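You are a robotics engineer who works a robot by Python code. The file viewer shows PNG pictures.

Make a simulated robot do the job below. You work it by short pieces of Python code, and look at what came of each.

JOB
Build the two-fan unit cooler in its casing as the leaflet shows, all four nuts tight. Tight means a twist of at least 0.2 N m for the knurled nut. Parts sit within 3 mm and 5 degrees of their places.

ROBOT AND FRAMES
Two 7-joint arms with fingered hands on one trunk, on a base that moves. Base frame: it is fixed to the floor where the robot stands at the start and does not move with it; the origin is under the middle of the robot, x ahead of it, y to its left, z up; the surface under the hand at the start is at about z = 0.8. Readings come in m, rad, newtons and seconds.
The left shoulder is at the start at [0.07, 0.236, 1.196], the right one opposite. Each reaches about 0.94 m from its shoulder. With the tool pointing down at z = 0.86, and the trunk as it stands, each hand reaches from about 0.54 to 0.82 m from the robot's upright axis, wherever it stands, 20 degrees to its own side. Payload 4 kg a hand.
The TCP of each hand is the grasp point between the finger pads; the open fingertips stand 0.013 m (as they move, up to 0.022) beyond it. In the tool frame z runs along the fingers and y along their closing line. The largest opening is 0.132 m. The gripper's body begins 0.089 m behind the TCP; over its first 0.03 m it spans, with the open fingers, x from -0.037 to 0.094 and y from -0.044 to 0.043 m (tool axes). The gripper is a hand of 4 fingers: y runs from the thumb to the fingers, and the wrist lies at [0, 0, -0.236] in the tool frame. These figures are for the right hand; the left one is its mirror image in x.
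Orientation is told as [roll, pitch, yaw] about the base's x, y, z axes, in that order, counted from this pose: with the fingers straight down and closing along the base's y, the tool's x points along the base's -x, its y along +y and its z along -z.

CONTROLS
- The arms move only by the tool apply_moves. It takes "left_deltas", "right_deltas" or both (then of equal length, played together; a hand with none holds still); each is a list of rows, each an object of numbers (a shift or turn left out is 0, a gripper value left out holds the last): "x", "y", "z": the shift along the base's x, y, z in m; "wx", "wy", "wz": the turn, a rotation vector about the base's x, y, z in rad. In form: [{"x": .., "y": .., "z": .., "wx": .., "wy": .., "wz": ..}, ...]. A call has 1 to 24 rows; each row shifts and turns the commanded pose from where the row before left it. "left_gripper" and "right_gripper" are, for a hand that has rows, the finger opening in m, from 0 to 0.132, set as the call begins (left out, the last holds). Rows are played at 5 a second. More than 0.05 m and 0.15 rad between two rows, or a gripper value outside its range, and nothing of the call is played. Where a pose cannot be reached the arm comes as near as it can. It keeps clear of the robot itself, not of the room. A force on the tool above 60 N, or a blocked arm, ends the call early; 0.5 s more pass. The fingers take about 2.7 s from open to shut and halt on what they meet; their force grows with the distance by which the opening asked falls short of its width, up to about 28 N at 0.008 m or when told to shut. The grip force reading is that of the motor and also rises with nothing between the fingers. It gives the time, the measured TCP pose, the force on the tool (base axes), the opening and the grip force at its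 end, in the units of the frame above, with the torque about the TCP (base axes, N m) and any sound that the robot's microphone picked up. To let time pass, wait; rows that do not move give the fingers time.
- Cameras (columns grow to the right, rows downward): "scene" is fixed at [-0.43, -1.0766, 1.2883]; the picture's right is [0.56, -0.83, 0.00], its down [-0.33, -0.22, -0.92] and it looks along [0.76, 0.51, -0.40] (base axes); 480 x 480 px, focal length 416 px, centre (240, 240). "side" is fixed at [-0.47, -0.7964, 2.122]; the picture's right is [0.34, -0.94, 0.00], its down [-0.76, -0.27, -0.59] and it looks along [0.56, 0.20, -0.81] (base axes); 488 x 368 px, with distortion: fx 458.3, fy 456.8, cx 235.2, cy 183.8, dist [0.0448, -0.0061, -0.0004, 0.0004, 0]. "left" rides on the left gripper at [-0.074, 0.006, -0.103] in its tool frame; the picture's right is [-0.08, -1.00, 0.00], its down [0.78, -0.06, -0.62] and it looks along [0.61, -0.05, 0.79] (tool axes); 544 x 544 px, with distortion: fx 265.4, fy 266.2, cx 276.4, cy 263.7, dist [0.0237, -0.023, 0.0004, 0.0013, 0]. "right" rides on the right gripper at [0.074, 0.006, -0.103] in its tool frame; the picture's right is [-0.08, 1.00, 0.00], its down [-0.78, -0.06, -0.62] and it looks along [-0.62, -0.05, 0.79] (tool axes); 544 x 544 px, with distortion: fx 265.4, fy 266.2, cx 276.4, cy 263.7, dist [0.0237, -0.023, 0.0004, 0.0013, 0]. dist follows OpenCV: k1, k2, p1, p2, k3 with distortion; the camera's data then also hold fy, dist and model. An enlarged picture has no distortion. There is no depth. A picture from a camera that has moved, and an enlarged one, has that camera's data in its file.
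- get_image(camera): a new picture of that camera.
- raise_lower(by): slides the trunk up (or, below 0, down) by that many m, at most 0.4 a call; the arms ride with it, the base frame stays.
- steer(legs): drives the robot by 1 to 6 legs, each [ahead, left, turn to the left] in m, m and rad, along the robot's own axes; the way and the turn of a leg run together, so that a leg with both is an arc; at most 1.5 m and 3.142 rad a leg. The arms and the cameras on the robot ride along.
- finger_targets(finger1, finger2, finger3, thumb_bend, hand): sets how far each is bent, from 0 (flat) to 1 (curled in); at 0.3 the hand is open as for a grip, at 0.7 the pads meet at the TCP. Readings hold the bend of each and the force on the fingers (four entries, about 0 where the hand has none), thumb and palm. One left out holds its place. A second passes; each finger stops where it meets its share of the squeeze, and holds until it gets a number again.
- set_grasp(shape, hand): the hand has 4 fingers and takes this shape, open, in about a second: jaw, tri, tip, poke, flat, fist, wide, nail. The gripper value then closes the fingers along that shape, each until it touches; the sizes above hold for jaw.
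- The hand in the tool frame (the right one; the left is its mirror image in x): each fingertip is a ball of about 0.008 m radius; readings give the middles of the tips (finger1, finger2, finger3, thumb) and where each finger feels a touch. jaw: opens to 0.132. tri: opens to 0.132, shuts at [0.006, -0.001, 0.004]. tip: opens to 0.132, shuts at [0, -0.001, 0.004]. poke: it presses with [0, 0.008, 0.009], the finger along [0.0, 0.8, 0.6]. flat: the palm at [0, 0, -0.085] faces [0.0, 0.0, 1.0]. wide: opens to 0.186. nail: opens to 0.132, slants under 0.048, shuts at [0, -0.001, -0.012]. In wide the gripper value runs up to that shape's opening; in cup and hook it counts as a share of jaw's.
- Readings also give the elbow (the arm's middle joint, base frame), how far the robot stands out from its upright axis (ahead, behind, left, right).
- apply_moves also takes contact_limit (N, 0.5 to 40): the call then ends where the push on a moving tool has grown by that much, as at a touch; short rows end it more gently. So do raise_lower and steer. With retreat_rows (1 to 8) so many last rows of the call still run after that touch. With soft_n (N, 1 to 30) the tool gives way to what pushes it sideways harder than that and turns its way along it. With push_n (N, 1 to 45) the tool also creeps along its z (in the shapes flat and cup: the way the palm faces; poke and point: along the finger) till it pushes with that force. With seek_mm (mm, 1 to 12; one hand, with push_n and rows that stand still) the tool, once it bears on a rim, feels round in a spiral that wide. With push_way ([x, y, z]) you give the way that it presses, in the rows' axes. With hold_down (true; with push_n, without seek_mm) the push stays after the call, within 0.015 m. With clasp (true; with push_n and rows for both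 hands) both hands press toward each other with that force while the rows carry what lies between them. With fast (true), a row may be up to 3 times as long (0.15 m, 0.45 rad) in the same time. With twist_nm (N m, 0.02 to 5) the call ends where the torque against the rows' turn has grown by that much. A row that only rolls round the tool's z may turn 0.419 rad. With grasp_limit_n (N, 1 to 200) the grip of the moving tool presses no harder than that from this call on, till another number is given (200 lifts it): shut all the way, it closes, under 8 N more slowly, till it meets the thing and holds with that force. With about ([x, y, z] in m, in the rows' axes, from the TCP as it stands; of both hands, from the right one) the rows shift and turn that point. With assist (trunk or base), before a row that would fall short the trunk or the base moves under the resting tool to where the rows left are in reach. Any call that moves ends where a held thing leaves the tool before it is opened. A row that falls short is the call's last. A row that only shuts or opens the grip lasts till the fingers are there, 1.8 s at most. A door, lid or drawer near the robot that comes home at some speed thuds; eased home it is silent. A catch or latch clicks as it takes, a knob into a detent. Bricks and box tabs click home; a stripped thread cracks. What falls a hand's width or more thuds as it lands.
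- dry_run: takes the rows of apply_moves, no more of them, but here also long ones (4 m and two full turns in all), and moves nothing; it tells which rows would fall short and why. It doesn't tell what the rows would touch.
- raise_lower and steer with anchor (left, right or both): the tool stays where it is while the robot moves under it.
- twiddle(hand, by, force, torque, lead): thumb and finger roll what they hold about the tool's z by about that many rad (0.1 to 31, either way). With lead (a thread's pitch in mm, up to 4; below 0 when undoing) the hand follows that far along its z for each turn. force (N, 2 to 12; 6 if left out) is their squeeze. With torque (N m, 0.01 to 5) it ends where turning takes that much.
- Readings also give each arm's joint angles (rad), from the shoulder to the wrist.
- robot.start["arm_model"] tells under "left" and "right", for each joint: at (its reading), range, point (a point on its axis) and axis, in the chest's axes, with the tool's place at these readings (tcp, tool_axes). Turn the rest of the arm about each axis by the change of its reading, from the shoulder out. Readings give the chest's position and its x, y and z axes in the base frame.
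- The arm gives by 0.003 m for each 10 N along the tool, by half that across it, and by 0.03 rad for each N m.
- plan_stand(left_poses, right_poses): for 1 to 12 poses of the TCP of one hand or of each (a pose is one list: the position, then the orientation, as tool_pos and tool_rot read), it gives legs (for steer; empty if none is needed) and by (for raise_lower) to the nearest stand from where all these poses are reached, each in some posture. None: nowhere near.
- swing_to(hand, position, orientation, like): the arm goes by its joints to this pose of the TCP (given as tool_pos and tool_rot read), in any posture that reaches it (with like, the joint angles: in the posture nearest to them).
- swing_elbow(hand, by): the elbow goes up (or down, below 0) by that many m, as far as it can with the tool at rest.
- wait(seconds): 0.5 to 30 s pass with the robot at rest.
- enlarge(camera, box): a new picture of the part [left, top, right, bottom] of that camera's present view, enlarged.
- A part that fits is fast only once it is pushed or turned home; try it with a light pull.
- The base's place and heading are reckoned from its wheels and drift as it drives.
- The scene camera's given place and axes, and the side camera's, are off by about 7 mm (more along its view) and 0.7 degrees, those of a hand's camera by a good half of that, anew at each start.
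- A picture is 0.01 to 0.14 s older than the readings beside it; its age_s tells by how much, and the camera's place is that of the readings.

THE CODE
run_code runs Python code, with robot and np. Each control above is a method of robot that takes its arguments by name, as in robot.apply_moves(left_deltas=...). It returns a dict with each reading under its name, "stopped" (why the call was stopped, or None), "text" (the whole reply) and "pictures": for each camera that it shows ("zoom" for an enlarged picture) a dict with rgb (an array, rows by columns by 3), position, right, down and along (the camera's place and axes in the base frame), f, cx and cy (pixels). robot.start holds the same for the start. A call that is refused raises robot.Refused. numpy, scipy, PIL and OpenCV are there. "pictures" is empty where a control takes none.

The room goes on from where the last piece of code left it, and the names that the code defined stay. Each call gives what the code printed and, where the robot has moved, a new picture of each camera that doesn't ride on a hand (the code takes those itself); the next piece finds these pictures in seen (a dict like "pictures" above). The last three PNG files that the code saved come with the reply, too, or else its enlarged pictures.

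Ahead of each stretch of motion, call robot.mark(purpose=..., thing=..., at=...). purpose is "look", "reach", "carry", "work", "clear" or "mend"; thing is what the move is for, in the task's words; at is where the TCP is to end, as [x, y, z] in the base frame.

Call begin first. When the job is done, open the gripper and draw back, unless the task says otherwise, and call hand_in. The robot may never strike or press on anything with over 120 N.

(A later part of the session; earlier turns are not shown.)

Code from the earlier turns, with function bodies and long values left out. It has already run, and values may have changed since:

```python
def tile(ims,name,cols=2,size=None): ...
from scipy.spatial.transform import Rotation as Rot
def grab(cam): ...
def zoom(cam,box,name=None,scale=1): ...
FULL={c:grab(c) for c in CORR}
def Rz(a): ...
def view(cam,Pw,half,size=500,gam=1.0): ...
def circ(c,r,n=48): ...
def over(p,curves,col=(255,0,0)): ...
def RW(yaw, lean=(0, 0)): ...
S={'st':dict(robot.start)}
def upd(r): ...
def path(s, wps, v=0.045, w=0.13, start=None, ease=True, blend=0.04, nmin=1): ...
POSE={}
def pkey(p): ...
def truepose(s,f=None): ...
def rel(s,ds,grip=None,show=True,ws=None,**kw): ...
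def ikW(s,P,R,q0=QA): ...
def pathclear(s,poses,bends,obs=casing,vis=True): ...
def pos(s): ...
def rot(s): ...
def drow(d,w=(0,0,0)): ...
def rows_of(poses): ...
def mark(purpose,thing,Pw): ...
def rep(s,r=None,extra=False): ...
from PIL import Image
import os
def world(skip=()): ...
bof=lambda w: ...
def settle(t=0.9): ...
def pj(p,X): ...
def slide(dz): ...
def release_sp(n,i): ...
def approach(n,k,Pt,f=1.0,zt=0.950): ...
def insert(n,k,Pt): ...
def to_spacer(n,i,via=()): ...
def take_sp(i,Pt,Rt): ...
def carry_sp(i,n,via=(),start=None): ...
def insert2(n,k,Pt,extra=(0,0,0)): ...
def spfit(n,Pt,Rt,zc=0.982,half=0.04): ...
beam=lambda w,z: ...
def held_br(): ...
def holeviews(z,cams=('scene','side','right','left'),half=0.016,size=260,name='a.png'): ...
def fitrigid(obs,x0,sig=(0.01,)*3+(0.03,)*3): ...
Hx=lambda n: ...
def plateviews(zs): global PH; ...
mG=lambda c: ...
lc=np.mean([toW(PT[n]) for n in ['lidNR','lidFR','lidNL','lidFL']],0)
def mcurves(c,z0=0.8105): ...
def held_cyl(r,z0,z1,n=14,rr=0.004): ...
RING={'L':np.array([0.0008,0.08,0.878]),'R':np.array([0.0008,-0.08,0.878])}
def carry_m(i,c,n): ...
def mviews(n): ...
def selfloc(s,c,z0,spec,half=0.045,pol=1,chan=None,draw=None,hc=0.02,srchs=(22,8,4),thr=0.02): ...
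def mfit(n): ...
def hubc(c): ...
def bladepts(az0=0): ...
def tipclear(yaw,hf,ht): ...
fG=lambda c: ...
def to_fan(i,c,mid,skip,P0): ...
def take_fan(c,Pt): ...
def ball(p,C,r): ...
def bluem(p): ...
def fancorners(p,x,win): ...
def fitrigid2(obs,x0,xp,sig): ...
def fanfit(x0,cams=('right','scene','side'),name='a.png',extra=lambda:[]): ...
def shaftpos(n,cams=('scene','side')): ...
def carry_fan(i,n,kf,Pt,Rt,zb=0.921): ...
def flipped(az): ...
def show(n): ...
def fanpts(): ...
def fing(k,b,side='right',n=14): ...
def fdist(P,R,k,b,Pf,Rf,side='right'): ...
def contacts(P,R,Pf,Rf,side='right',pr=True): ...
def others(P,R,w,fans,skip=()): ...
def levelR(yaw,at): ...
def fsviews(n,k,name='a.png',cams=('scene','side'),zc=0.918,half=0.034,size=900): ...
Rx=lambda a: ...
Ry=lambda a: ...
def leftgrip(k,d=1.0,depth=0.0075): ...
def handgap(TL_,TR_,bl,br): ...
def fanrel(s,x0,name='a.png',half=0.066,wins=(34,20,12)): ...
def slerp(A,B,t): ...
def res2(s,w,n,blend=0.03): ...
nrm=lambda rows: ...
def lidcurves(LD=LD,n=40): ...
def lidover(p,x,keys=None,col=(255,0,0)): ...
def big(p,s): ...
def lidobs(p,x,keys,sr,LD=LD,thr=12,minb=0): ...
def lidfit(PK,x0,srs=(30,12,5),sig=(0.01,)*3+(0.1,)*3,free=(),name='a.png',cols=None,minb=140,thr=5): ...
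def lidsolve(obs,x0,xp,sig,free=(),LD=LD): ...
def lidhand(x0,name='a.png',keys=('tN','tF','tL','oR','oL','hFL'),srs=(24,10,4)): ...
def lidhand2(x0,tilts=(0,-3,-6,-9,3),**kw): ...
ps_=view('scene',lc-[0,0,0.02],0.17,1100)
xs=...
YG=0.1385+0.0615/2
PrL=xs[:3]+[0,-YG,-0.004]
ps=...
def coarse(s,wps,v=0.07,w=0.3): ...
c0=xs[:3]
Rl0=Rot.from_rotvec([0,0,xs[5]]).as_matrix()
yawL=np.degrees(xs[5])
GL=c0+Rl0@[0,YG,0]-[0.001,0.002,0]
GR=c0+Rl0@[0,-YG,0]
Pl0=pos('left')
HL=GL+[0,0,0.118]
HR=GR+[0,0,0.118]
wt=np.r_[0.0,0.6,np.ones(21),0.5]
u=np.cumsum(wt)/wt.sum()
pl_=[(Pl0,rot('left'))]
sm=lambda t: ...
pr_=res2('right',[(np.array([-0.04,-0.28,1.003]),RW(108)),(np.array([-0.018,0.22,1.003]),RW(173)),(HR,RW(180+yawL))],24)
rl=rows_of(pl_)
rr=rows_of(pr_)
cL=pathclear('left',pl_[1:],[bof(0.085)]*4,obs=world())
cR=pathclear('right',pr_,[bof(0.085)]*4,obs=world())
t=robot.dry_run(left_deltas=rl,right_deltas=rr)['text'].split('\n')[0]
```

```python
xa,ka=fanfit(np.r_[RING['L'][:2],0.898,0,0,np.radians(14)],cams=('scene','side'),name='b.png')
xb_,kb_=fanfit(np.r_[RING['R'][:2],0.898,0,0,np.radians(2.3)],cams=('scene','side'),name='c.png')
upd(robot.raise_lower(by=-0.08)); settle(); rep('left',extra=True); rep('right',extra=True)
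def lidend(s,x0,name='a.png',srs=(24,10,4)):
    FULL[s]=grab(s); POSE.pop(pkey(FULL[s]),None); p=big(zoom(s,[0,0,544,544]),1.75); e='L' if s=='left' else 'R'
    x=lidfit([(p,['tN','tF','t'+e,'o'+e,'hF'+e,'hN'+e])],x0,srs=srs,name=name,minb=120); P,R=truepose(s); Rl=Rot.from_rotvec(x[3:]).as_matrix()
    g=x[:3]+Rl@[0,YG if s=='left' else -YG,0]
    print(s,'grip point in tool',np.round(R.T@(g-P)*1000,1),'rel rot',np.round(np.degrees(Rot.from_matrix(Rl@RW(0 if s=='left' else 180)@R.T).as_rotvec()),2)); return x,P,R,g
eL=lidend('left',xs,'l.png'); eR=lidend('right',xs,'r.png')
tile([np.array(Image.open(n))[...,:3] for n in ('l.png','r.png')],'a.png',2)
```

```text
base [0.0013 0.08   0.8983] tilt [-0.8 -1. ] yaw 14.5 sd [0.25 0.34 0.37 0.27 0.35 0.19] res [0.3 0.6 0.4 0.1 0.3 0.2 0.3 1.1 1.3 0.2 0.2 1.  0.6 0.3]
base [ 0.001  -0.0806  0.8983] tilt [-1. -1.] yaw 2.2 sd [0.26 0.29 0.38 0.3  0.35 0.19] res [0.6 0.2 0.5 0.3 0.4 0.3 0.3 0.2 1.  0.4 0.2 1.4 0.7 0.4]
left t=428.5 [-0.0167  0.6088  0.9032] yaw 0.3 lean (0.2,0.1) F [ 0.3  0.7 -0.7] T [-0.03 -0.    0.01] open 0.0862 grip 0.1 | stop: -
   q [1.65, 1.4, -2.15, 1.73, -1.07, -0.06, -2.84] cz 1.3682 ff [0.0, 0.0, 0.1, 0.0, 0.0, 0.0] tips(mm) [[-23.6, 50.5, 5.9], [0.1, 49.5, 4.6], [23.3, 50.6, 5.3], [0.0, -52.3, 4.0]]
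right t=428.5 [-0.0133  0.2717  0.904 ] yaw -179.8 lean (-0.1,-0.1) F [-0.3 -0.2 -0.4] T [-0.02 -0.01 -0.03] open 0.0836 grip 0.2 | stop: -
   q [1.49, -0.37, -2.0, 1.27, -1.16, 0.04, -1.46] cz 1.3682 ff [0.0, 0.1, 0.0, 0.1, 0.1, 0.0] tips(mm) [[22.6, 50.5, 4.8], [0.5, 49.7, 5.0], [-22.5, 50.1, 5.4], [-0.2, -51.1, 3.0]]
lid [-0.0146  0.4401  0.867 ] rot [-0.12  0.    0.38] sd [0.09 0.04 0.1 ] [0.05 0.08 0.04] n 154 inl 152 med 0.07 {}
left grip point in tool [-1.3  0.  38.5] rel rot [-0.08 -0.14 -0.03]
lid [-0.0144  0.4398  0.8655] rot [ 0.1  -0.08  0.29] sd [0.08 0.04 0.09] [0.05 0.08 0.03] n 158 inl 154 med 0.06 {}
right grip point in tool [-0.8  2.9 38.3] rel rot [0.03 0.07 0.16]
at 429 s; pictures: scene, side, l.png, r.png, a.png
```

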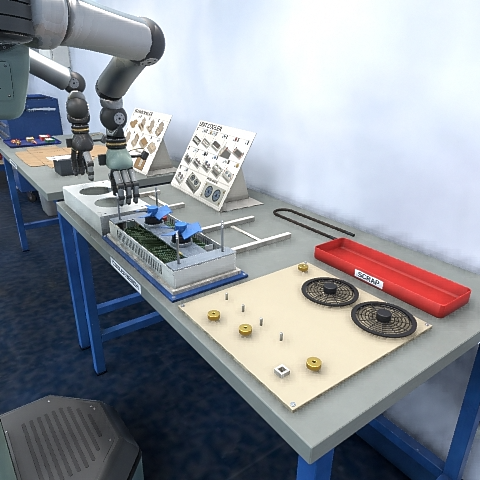

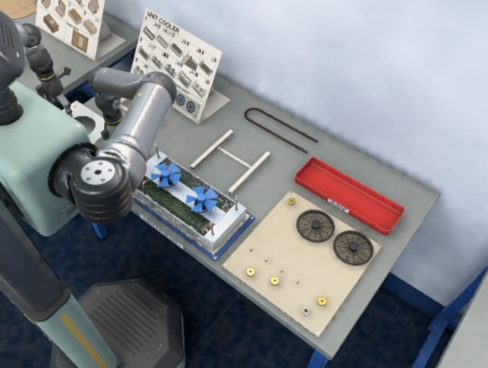

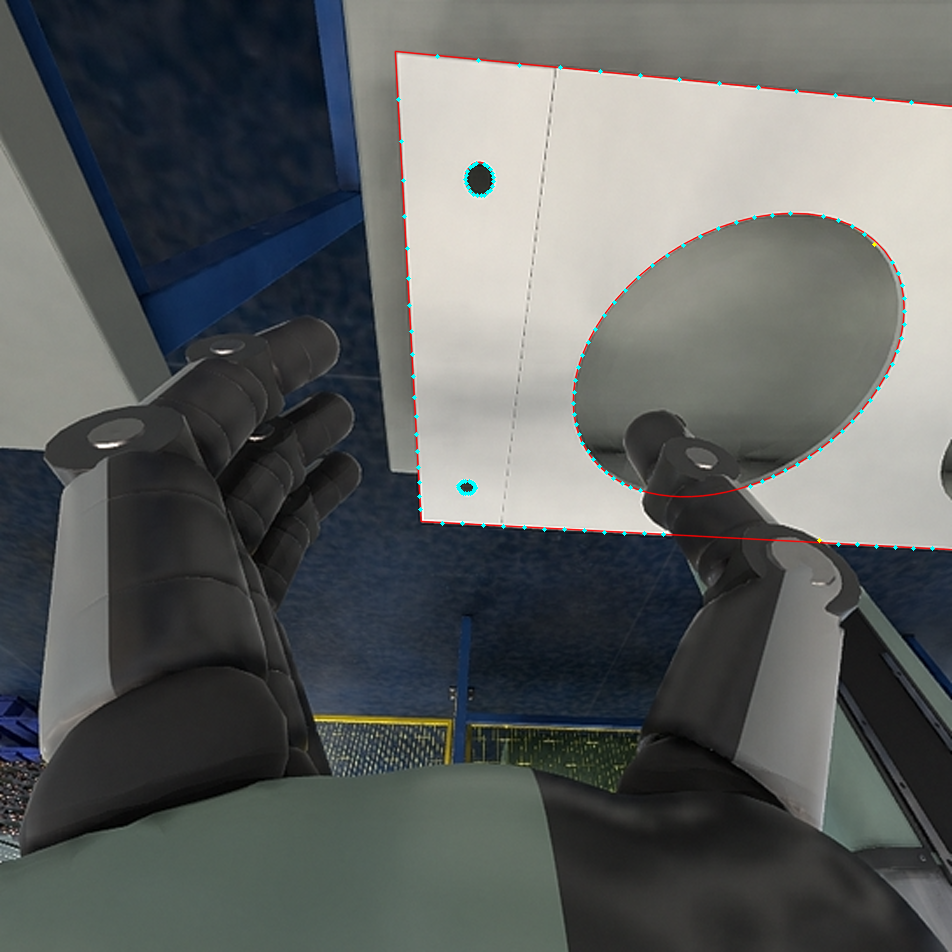

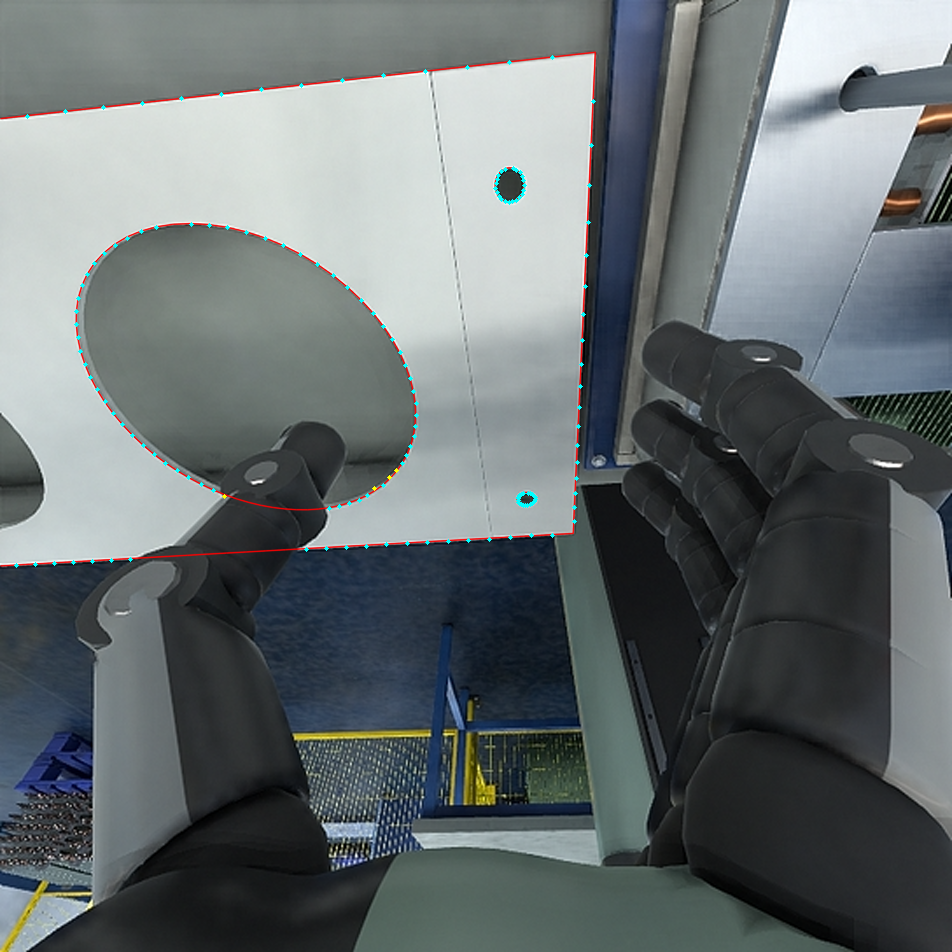

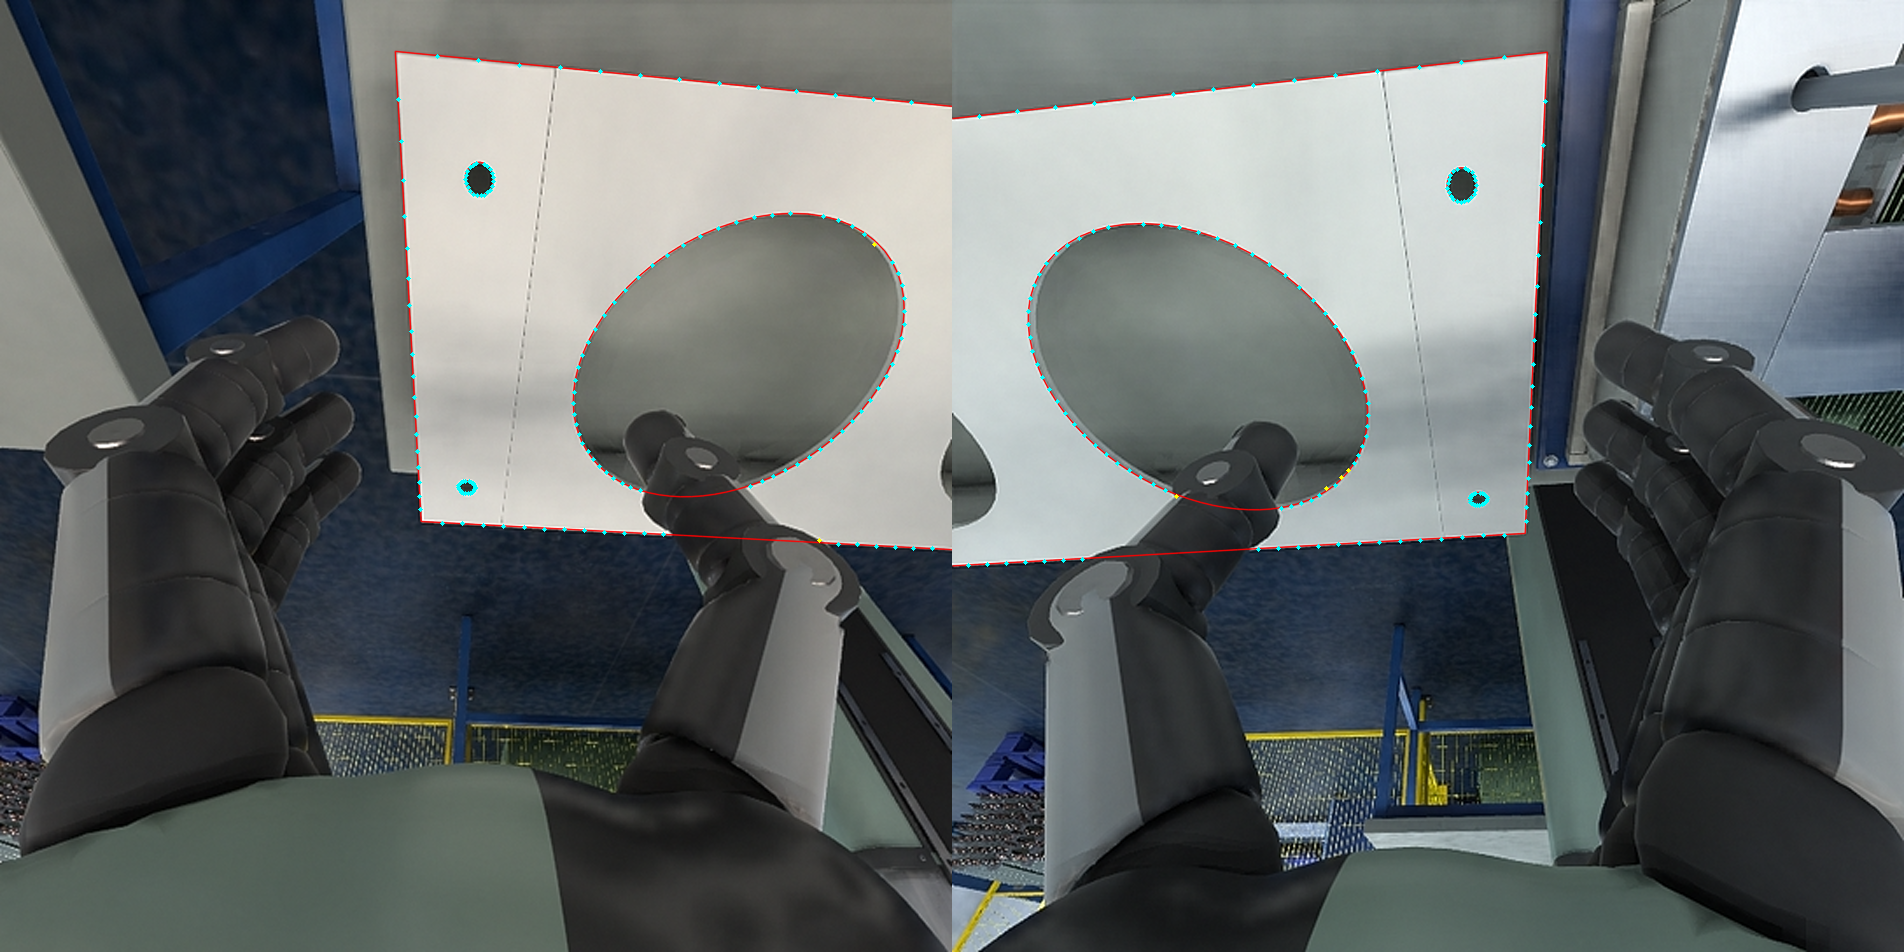

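```python
def rel2(dl,dr,wl=None,wr=None,**kw):
    a=dict(left_deltas=[drow(d,(0,0,0) if wl is None else wl[i]) for i,d in enumerate(dl)],right_deltas=[drow(d,(0,0,0) if wr is None else wr[i]) for i,d in enumerate(dr)]); a.update(kw)
    r=upd(robot.apply_moves(**a)); rep('left'); rep('right'); return r
tg=np.array([0,-0.001,-0.0075])
dL=eL[3]-eL[2]@tg-eL[1]; dR=eR[3]-eR[2]@tg-eR[1]; print(dL,dR)
fr=np.array([0.18,0.24,0.22,0.17,0.11,0.055,0.025]); fl=np.array([0.4,0.35,0.25,0,0,0,0])
mk=lambda d:[d*[0,0,1]*a+d*[1,1,0]*b*0.9 for a,b in zip(fr,fl)]
t=robot.dry_run(left_deltas=[drow(d) for d in mk(dL)],right_deltas=[drow(d) for d in mk(dR)])['text'].split('\n')[0]; print(t); assert 'every row' in t
rel2(mk(dL),mk(dR),contact_limit=3); settle()
eL=lidend('left',eL[0],'l.png'); eR=lidend('right',eR[0],'r.png')
tile([np.array(Image.open(n))[...,:3] for n in ('l.png','r.png')],'a.png',2); os.remove('l.png'); os.remove('r.png')
```

```text
[ 0.0012  0.001  -0.046 ] [-0.0007 -0.0038 -0.0458]
every row is in reach
left t=431.6 [-0.0138  0.6088  0.8578] yaw 0.3 lean (0.2,0.1) F [-0.8 -0.4 -0.3] T [-0.01  0.01  0.02] open 0.0862 grip 0.1 | stop: -
right t=431.6 [-0.0151  0.2666  0.858 ] yaw -179.8 lean (-0.1,-0.1) F [-0.5  0.1  0.1] T [0. 0. 0.] open 0.0836 grip 0.1 | stop: -
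lid [-0.0145  0.4397  0.8662] rot [-0.05 -0.    0.4 ] sd [0.12 0.05 0.14] [0.05 0.07 0.04] n 128 inl 127 med 0.08 {}
left grip point in tool [ 0.7 -0.1 -7.6] rel rot [-0.04 -0.08 -0.07]
lid [-0.0148  0.4392  0.8661] rot [ 0.17 -0.06  0.31] sd [0.12 0.04 0.12] [0.05 0.07 0.04] n 127 inl 127 med 0.06 {}
right grip point in tool [ 0.5 -0.6 -7.6] rel rot [-0.03  0.07  0.17]
at 432 s; pictures: scene, side, a.png
```

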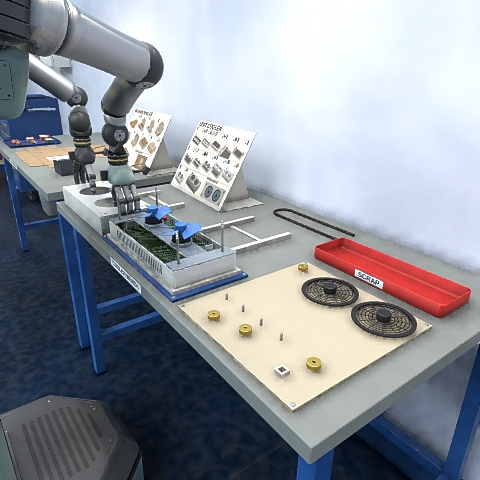

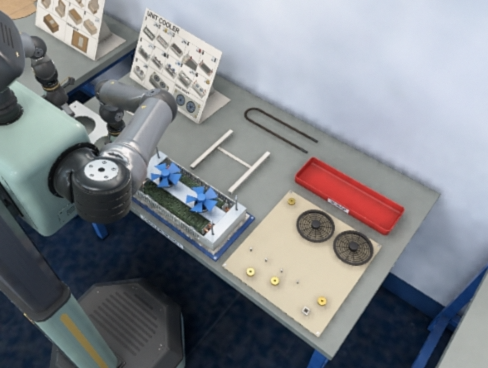

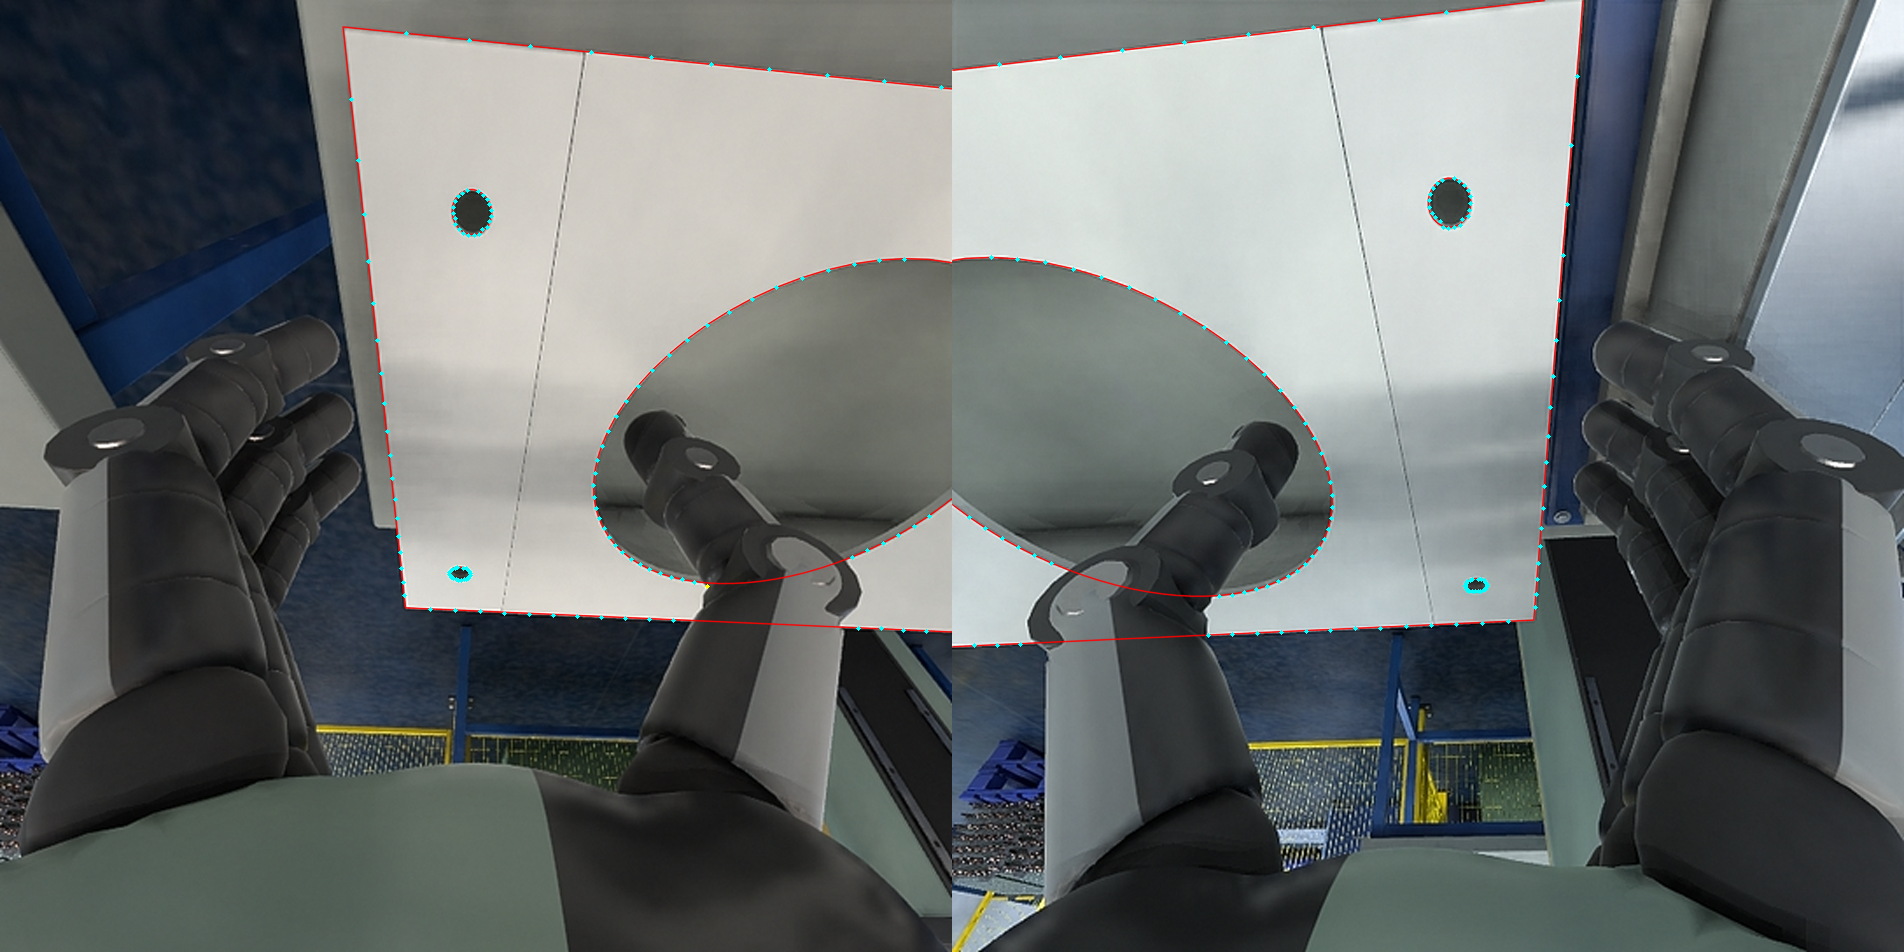

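```python
def ends(show=True):
    global eL,eR
    eL=lidend('left',eL[0],'l.png'); eR=lidend('right',eR[0],'r.png')
    if show: tile([np.array(Image.open(n))[...,:3] for n in ('l.png','r.png')],'a.png',2)
    os.remove('l.png'); os.remove('r.png')
def shift(d):
    global eL,eR
    eL=(eL[0]+np.r_[d,0,0,0],)+eL[1:]; eR=(eR[0]+np.r_[d,0,0,0],)+eR[1:]
rel2([(0,0,0)],[(0,0,0)],left_gripper=0.0,right_gripper=0.0,grasp_limit_n=20); upd(robot.wait(seconds=1.0)); rep('left',extra=True); rep('right',extra=True)
ends(False)
ok=min(S['st']['left_gripper_force'],S['st']['right_gripper_force'])>12
if ok:
    mark('carry','lid',[0,-YG,0.925])
    ds=[(0,0,0.003),(0,0,0.005),(0,0,0.007),(0,0,0.006),(0,0,0.004)]; rel2(ds,ds); upd(robot.wait(seconds=1.5)); rep('left',extra=True); rep('right',extra=True)
    shift([0,0,0.024]); ends()
```

```text
left t=434.7 [-0.015   0.6082  0.8572] yaw 0.3 lean (0.1,-0.5) F [0.2 2.  0.5] T [ 0.3   0.02 -0.02] open 0.0528 grip 20.4 | stop: -
right t=434.7 [-0.0145  0.2673  0.8565] yaw -180.0 lean (-0.1,0.4) F [ 0.1 -1.9 -0.1] T [-0.28 -0.02 -0.05] open 0.0531 grip 20.3 | stop: -
left t=435.7 [-0.0149  0.6081  0.8572] yaw 0.3 lean (0.1,-0.5) F [-0.6  2.   0.5] T [ 0.28 -0.01 -0.01] open 0.0528 grip 19.6 | stop: -
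   q [1.53, 1.32, -2.18, 1.65, -0.92, -0.06, -2.84] cz 1.3686 ff [7.1, 6.6, 7.0, 0.1, 19.2, 0.0] tips(mm) [[-22.9, 33.7, 4.7], [-0.7, 34.1, 5.4], [22.9, 34.3, 5.4], [0.3, -36.8, 2.6]]
   meanF [-0.5  1.7 -0. ]   touch [[-23.1, 27.4, 4.7], [0.3, 27.4, 5.2], [23.5, 28.6, 5.1], [0.5, -31.8, -2.5]]
right t=435.7 [-0.0141  0.2671  0.8565] yaw -180.0 lean (-0.1,0.4) F [-0.2 -2.5  0.7] T [-0.32 -0.02 -0.06] open 0.0531 grip 20.2 | stop: -
   q [1.33, -0.37, -1.98, 1.15, -1.19, -0.08, -1.58] cz 1.3686 ff [7.1, 7.0, 7.2, 0.1, 19.9, 0.1] tips(mm) [[22.9, 35.3, 5.2], [-0.4, 34.8, 5.0], [-23.9, 36.1, 5.0], [1.0, -35.5, 3.3]]
   meanF [-0.3 -1.7 -0.1]   touch [[22.8, 30.7, 5.0], [0.1, 30.0, 4.7], [-23.4, 30.0, 5.1], [0.4, -32.1, -3.4]]
lid [-0.0146  0.4397  0.8664] rot [-0.08 -0.12  0.4 ] sd [0.12 0.05 0.13] [0.05 0.07 0.04] n 123 inl 122 med 0.08 {}
left grip point in tool [ 0.6 -1.1 -8.5] rel rot [-0.51 -0.12 -0.02]
lid [-0.0138  0.4388  0.8662] rot [ 0.06 -0.07  0.33] sd [0.12 0.05 0.12] [0.04 0.07 0.04] n 121 inl 119 med 0.05 {}
right grip point in tool [ 0.2 -0.8 -8.4] rel rot [0.46 0.03 0.27]
left t=437.0 [-0.0153  0.6091  0.8815] yaw 0.3 lean (0.1,-0.5) F [ 1.   1.3 -4. ] T [0.28 0.01 0.03] open 0.0528 grip 20.0 | stop: -
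right t=437.0 [-0.013   0.2672  0.8806] yaw -179.9 lean (-0.1,0.4) F [ 0.4 -1.7 -3.6] T [-0.3  -0.02  0.  ] open 0.0531 grip 20.2 | stop: -
left t=438.5 [-0.0152  0.6094  0.8811] yaw 0.3 lean (0.1,-0.5) F [-0.1  0.5 -3.3] T [0.28 0.01 0.  ] open 0.0525 grip 20.0 | stop: -
   q [1.58, 1.36, -2.16, 1.69, -1.0, -0.07, -2.84] cz 1.3686 ff [7.2, 6.4, 7.0, 0.0, 20.7, 0.0] tips(mm) [[-22.9, 33.7, 4.7], [-0.7, 34.1, 5.4], [22.9, 34.3, 5.4], [0.3, -36.8, 2.6]]
   meanF [-0.1  0.6 -3.6]   touch [[-23.1, 28.0, 4.3], [0.2, 28.3, 5.0], [22.9, 27.6, 5.0], [0.8, -32.1, -2.7]]
right t=438.5 [-0.0131  0.2674  0.8804] yaw -179.9 lean (-0.1,0.4) F [ 0.3 -0.8 -3.5] T [-0.27 -0.01 -0.03] open 0.0531 grip 19.7 | stop: -
   q [1.37, -0.35, -1.94, 1.2, -1.23, -0.07, -1.55] cz 1.3686 ff [6.8, 6.9, 6.9, 0.0, 20.6, 0.0] tips(mm) [[22.9, 35.3, 5.2], [0.1, 35.7, 5.3], [-23.9, 36.1, 5.0], [1.0, -35.5, 3.3]]
   meanF [ 0.  -0.5 -3.8]   touch [[21.9, 30.2, 5.6], [-0.1, 30.4, 5.0], [-22.3, 29.8, 5.0], [-0.8, -29.9, -2.7]]
lid [-0.0153  0.4407  0.8904] rot [-0.14 -0.06  0.45] sd [0.12 0.05 0.13] [0.05 0.07 0.04] n 123 inl 122 med 0.06 {}
left grip point in tool [ 0.6 -1.  -8.3] rel rot [-0.53 -0.18  0.08]
lid [-0.015   0.4384  0.8892] rot [ 0.05 -0.11  0.6 ] sd [0.12 0.05 0.12] [0.04 0.07 0.04] n 116 inl 115 med 0.06 {}
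right grip point in tool [ 0.2 -0.7 -8.3] rel rot [0.5  0.   0.35]
at 439 s; pictures: scene, side, a.png
```

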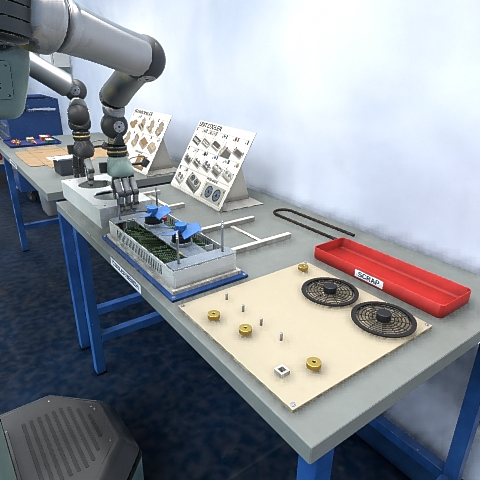

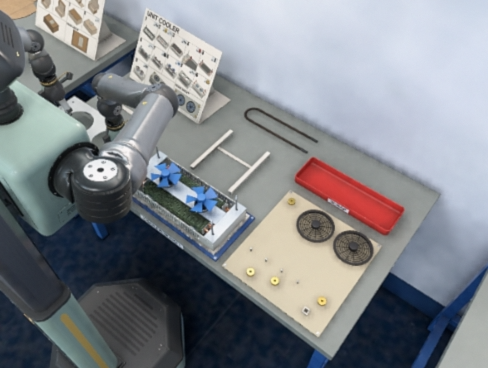

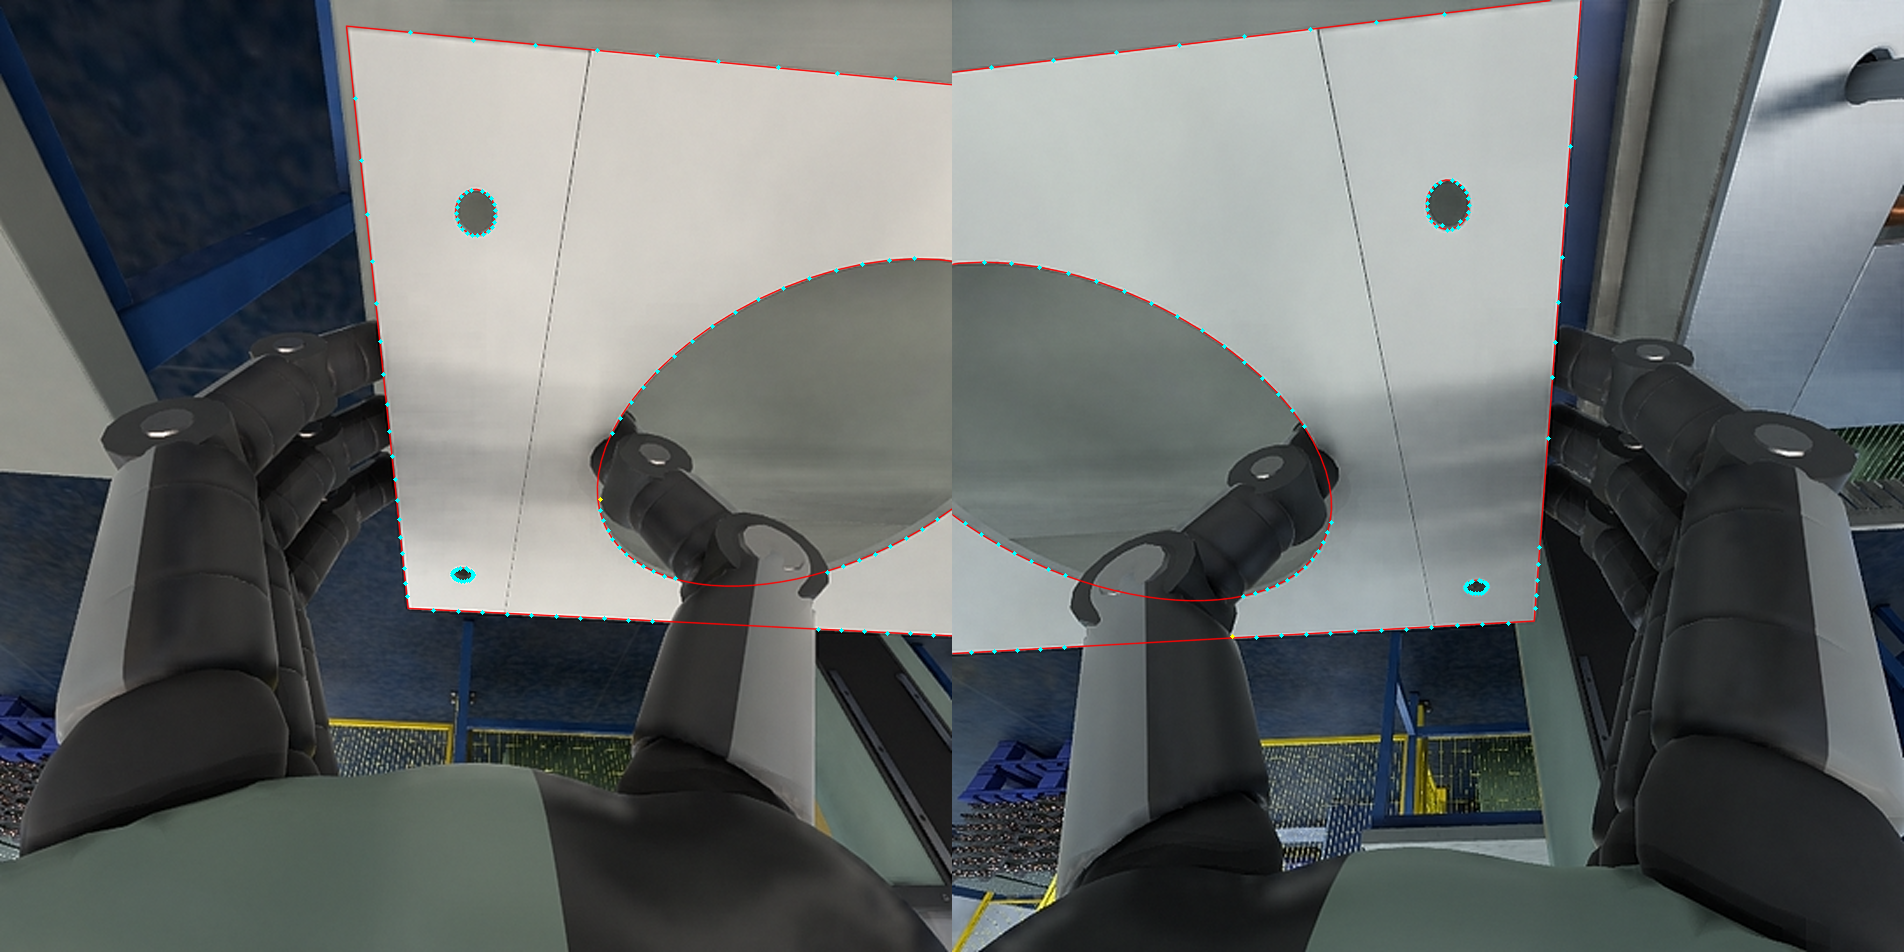

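```python
cN=np.array([-0.014,0.4412,0.8892]); yN=np.radians(0.5)
cps=path('left',[(np.r_[cN[:2],1.031],np.eye(3)),(np.array([0,0,1.031]),Rz(-yN)),(np.array([0,0,0.981]),Rz(-yN))],start=(cN,np.eye(3)),v=0.033,blend=0.03)
for dz in (0.007,0.005,0.003,0.001): cps.append((cps[-1][0]-[0,0,dz],cps[-1][1]))
def carry_rows(cps,s):
    P0,R0=pos(s),rot(s); return rows_of([(c+R@(P0-cps[0][0]),R@R0) for c,R in cps])
rl=carry_rows(cps,'left'); rr=carry_rows(cps,'right'); print(len(rl)); print(np.round([c for c,R in cps],3)[:,1:].tolist())
t=robot.dry_run(left_deltas=rl[:24],right_deltas=rr[:24])['text'].split('\n')[0]; print(t)
```

```text
25
[[0.441, 0.889], [0.441, 0.905], [0.441, 0.937], [0.441, 0.969], [0.441, 1.0], [0.433, 1.024], [0.409, 1.031], [0.377, 1.031], [0.346, 1.031], [0.314, 1.031], [0.282, 1.031], [0.251, 1.031], [0.219, 1.031], [0.188, 1.031], [0.156, 1.031], [0.125, 1.031], [0.093, 1.031], [0.061, 1.031], [0.03, 1.031], [0.007, 1.022], [0.0, 0.997], [0.0, 0.981], [0.0, 0.974], [0.0, 0.969], [0.0, 0.966], [0.0, 0.965]]
every row is in reach
at 439 s; pictures: scene, side
```

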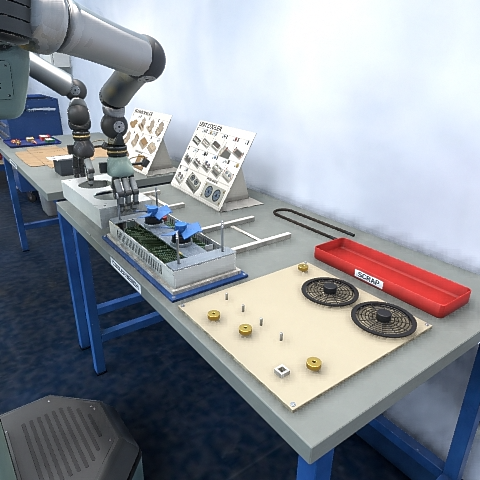

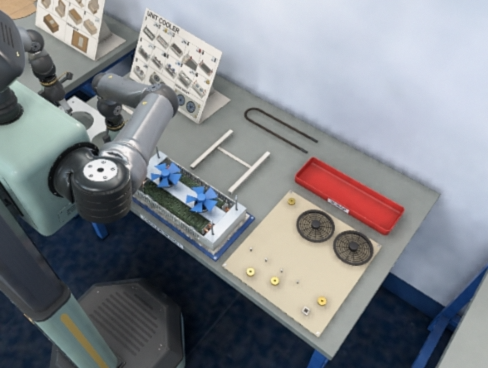

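```python
cps.pop(-2); rl=carry_rows(cps,'left'); rr=carry_rows(cps,'right')
r=upd(robot.apply_moves(left_deltas=rl,right_deltas=rr)); settle(); rep('left',extra=True); rep('right',extra=True)
x0=np.r_[0,0,0.965,0,0,0.0]; eL=(x0+np.r_[-0.001,-0.001,0.001,0,0,0],)+eL[1:]; eR=(x0+np.r_[-0.001,-0.002,0,0,0,0],)+eR[1:]; ends()
def lidfixed(x0,name='b.png',srs=(16,8,4)):
    p1=view('scene',x0[:3]+[0,-0.02,-0.02],0.2,950); p2=view('side',x0[:3],0.22,950)
    return lidfit([(p1,['tN','tF','tR','tL','oR','oL','hFR','hNL','hNR']),(p2,['tN','tF','tR','tL','oR','oL','hFR','hNR','hFL','hNL'])],x0,srs=srs,name=name,minb=150)
xs=lidfixed(x0)
```

```text
left t=443.8 [0.0007 0.1661 0.9579] yaw 0.1 lean (0.4,-0.1) F [-0.1  2.2 -4.3] T [ 0.44 -0.02  0.01] open 0.0524 grip 19.8 | stop: -
   q [1.66, 0.37, -2.02, 2.02, -1.16, -0.09, -1.54] cz 1.3727 ff [7.5, 6.8, 7.6, 0.0, 20.8, 0.1] tips(mm) [[-23.0, 33.8, 6.3], [-0.7, 34.1, 5.4], [23.0, 33.8, 6.0], [0.3, -36.8, 2.6]]
   touch [[-22.6, 29.2, 5.7], [0.3, 29.0, 5.7], [22.8, 28.8, 6.4], [-0.9, -32.0, -2.1]]
right t=443.8 [ 0.0001 -0.1746  0.959 ] yaw 179.8 lean (-0.1,0.4) F [-0.5 -1.6 -3.9] T [-0.41  0.02 -0.07] open 0.0525 grip 19.9 | stop: -
   q [1.78, 0.9, -2.2, 2.16, -1.12, -0.15, -1.94] cz 1.3727 ff [7.0, 7.2, 7.3, 0.1, 20.1, 0.1] tips(mm) [[22.8, 36.9, 5.1], [0.1, 35.7, 5.3], [-23.9, 36.1, 5.0], [1.0, -35.5, 3.3]]
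   touch [[23.1, 30.2, 5.4], [-0.6, 30.1, 5.3], [-23.3, 29.7, 5.2], [-0.4, -30.2, -4.2]]
lid [ 0.0005 -0.0026  0.9674] rot [-0.06 -0.02  0.  ] sd [0.12 0.05 0.13] [0.05 0.07 0.04] n 119 inl 119 med 0.07 {}
left grip point in tool [ 0.3 -0.8 -8.3] rel rot [-0.18 -0.38 -0.05]
lid [ 0.0005 -0.0037  0.9663] rot [ 0.1   0.05 -0.1 ] sd [0.11 0.05 0.12] [0.04 0.07 0.04] n 122 inl 121 med 0.05 {}
right grip point in tool [ 0.5 -0.5 -8.6] rel rot [0.68 0.12 0.25]
lid [ 0.0016 -0.0023  0.9671] rot [0.03 0.   0.1 ] sd [0.05 0.09 0.05] [0.01 0.03 0.02] n 368 inl 350 med 0.17 {}
at 444 s; pictures: scene, side, a.png, b.png
```

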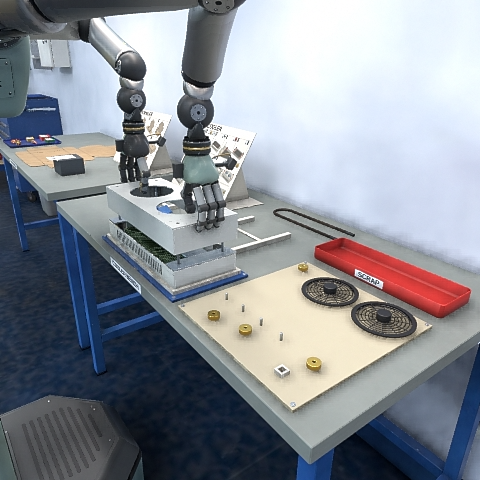

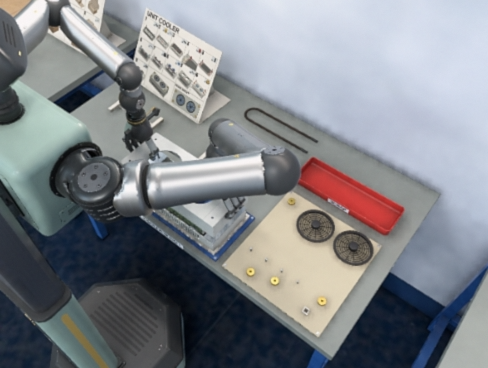

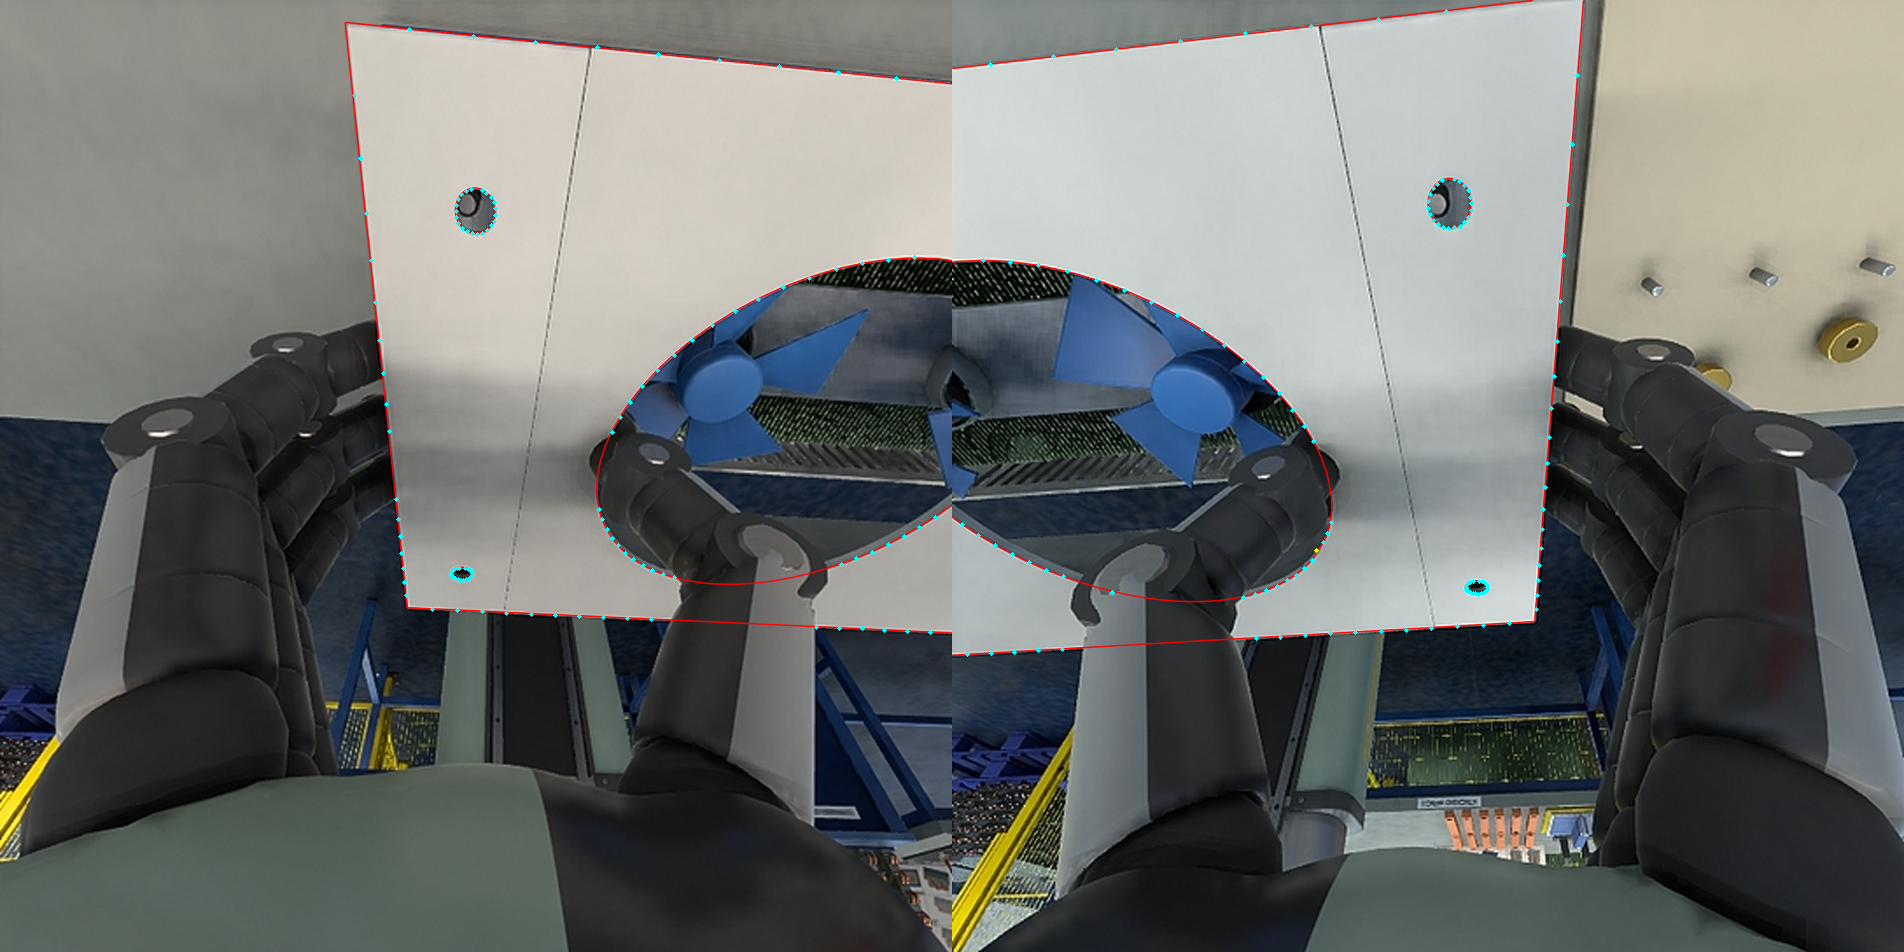

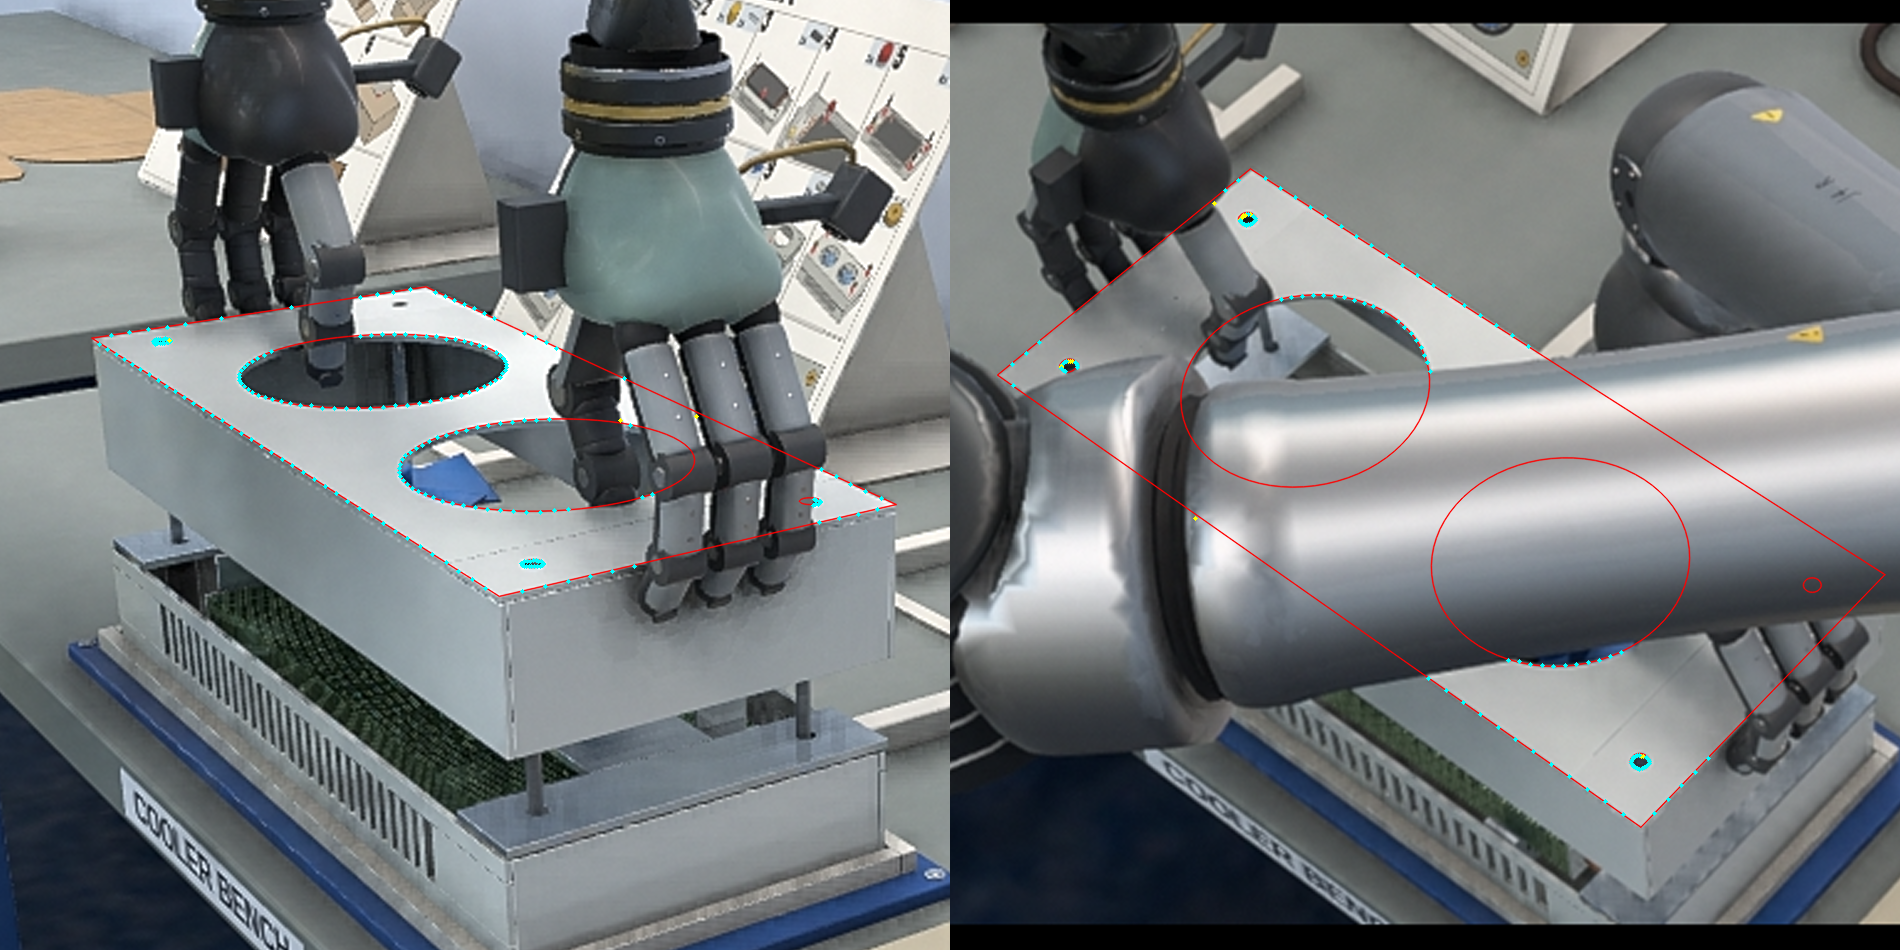

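```python
def studhole(ztop):
    ims=[]; out={}
    for s,e,sy in (('left',eL,1),('right',eR,-1)):
        x=e[0]; Rl=Rot.from_rotvec(x[3:]).as_matrix(); h=x[:3]+Rl@[0.06,sy*0.178,0]; p=view(s,h,0.008,600,0.7)
        st=h-[0,0,ztop-0.947]; ims.append(over(p,[circ(h,0.004),circ(st,0.002),circ(st-[0,0,0.001],0.003)])); out[s]=(p,st)
    tile(ims,'c.png',2); return out
SH=studhole(0.9671)
```

```text
at 444 s; pictures: c.png
```

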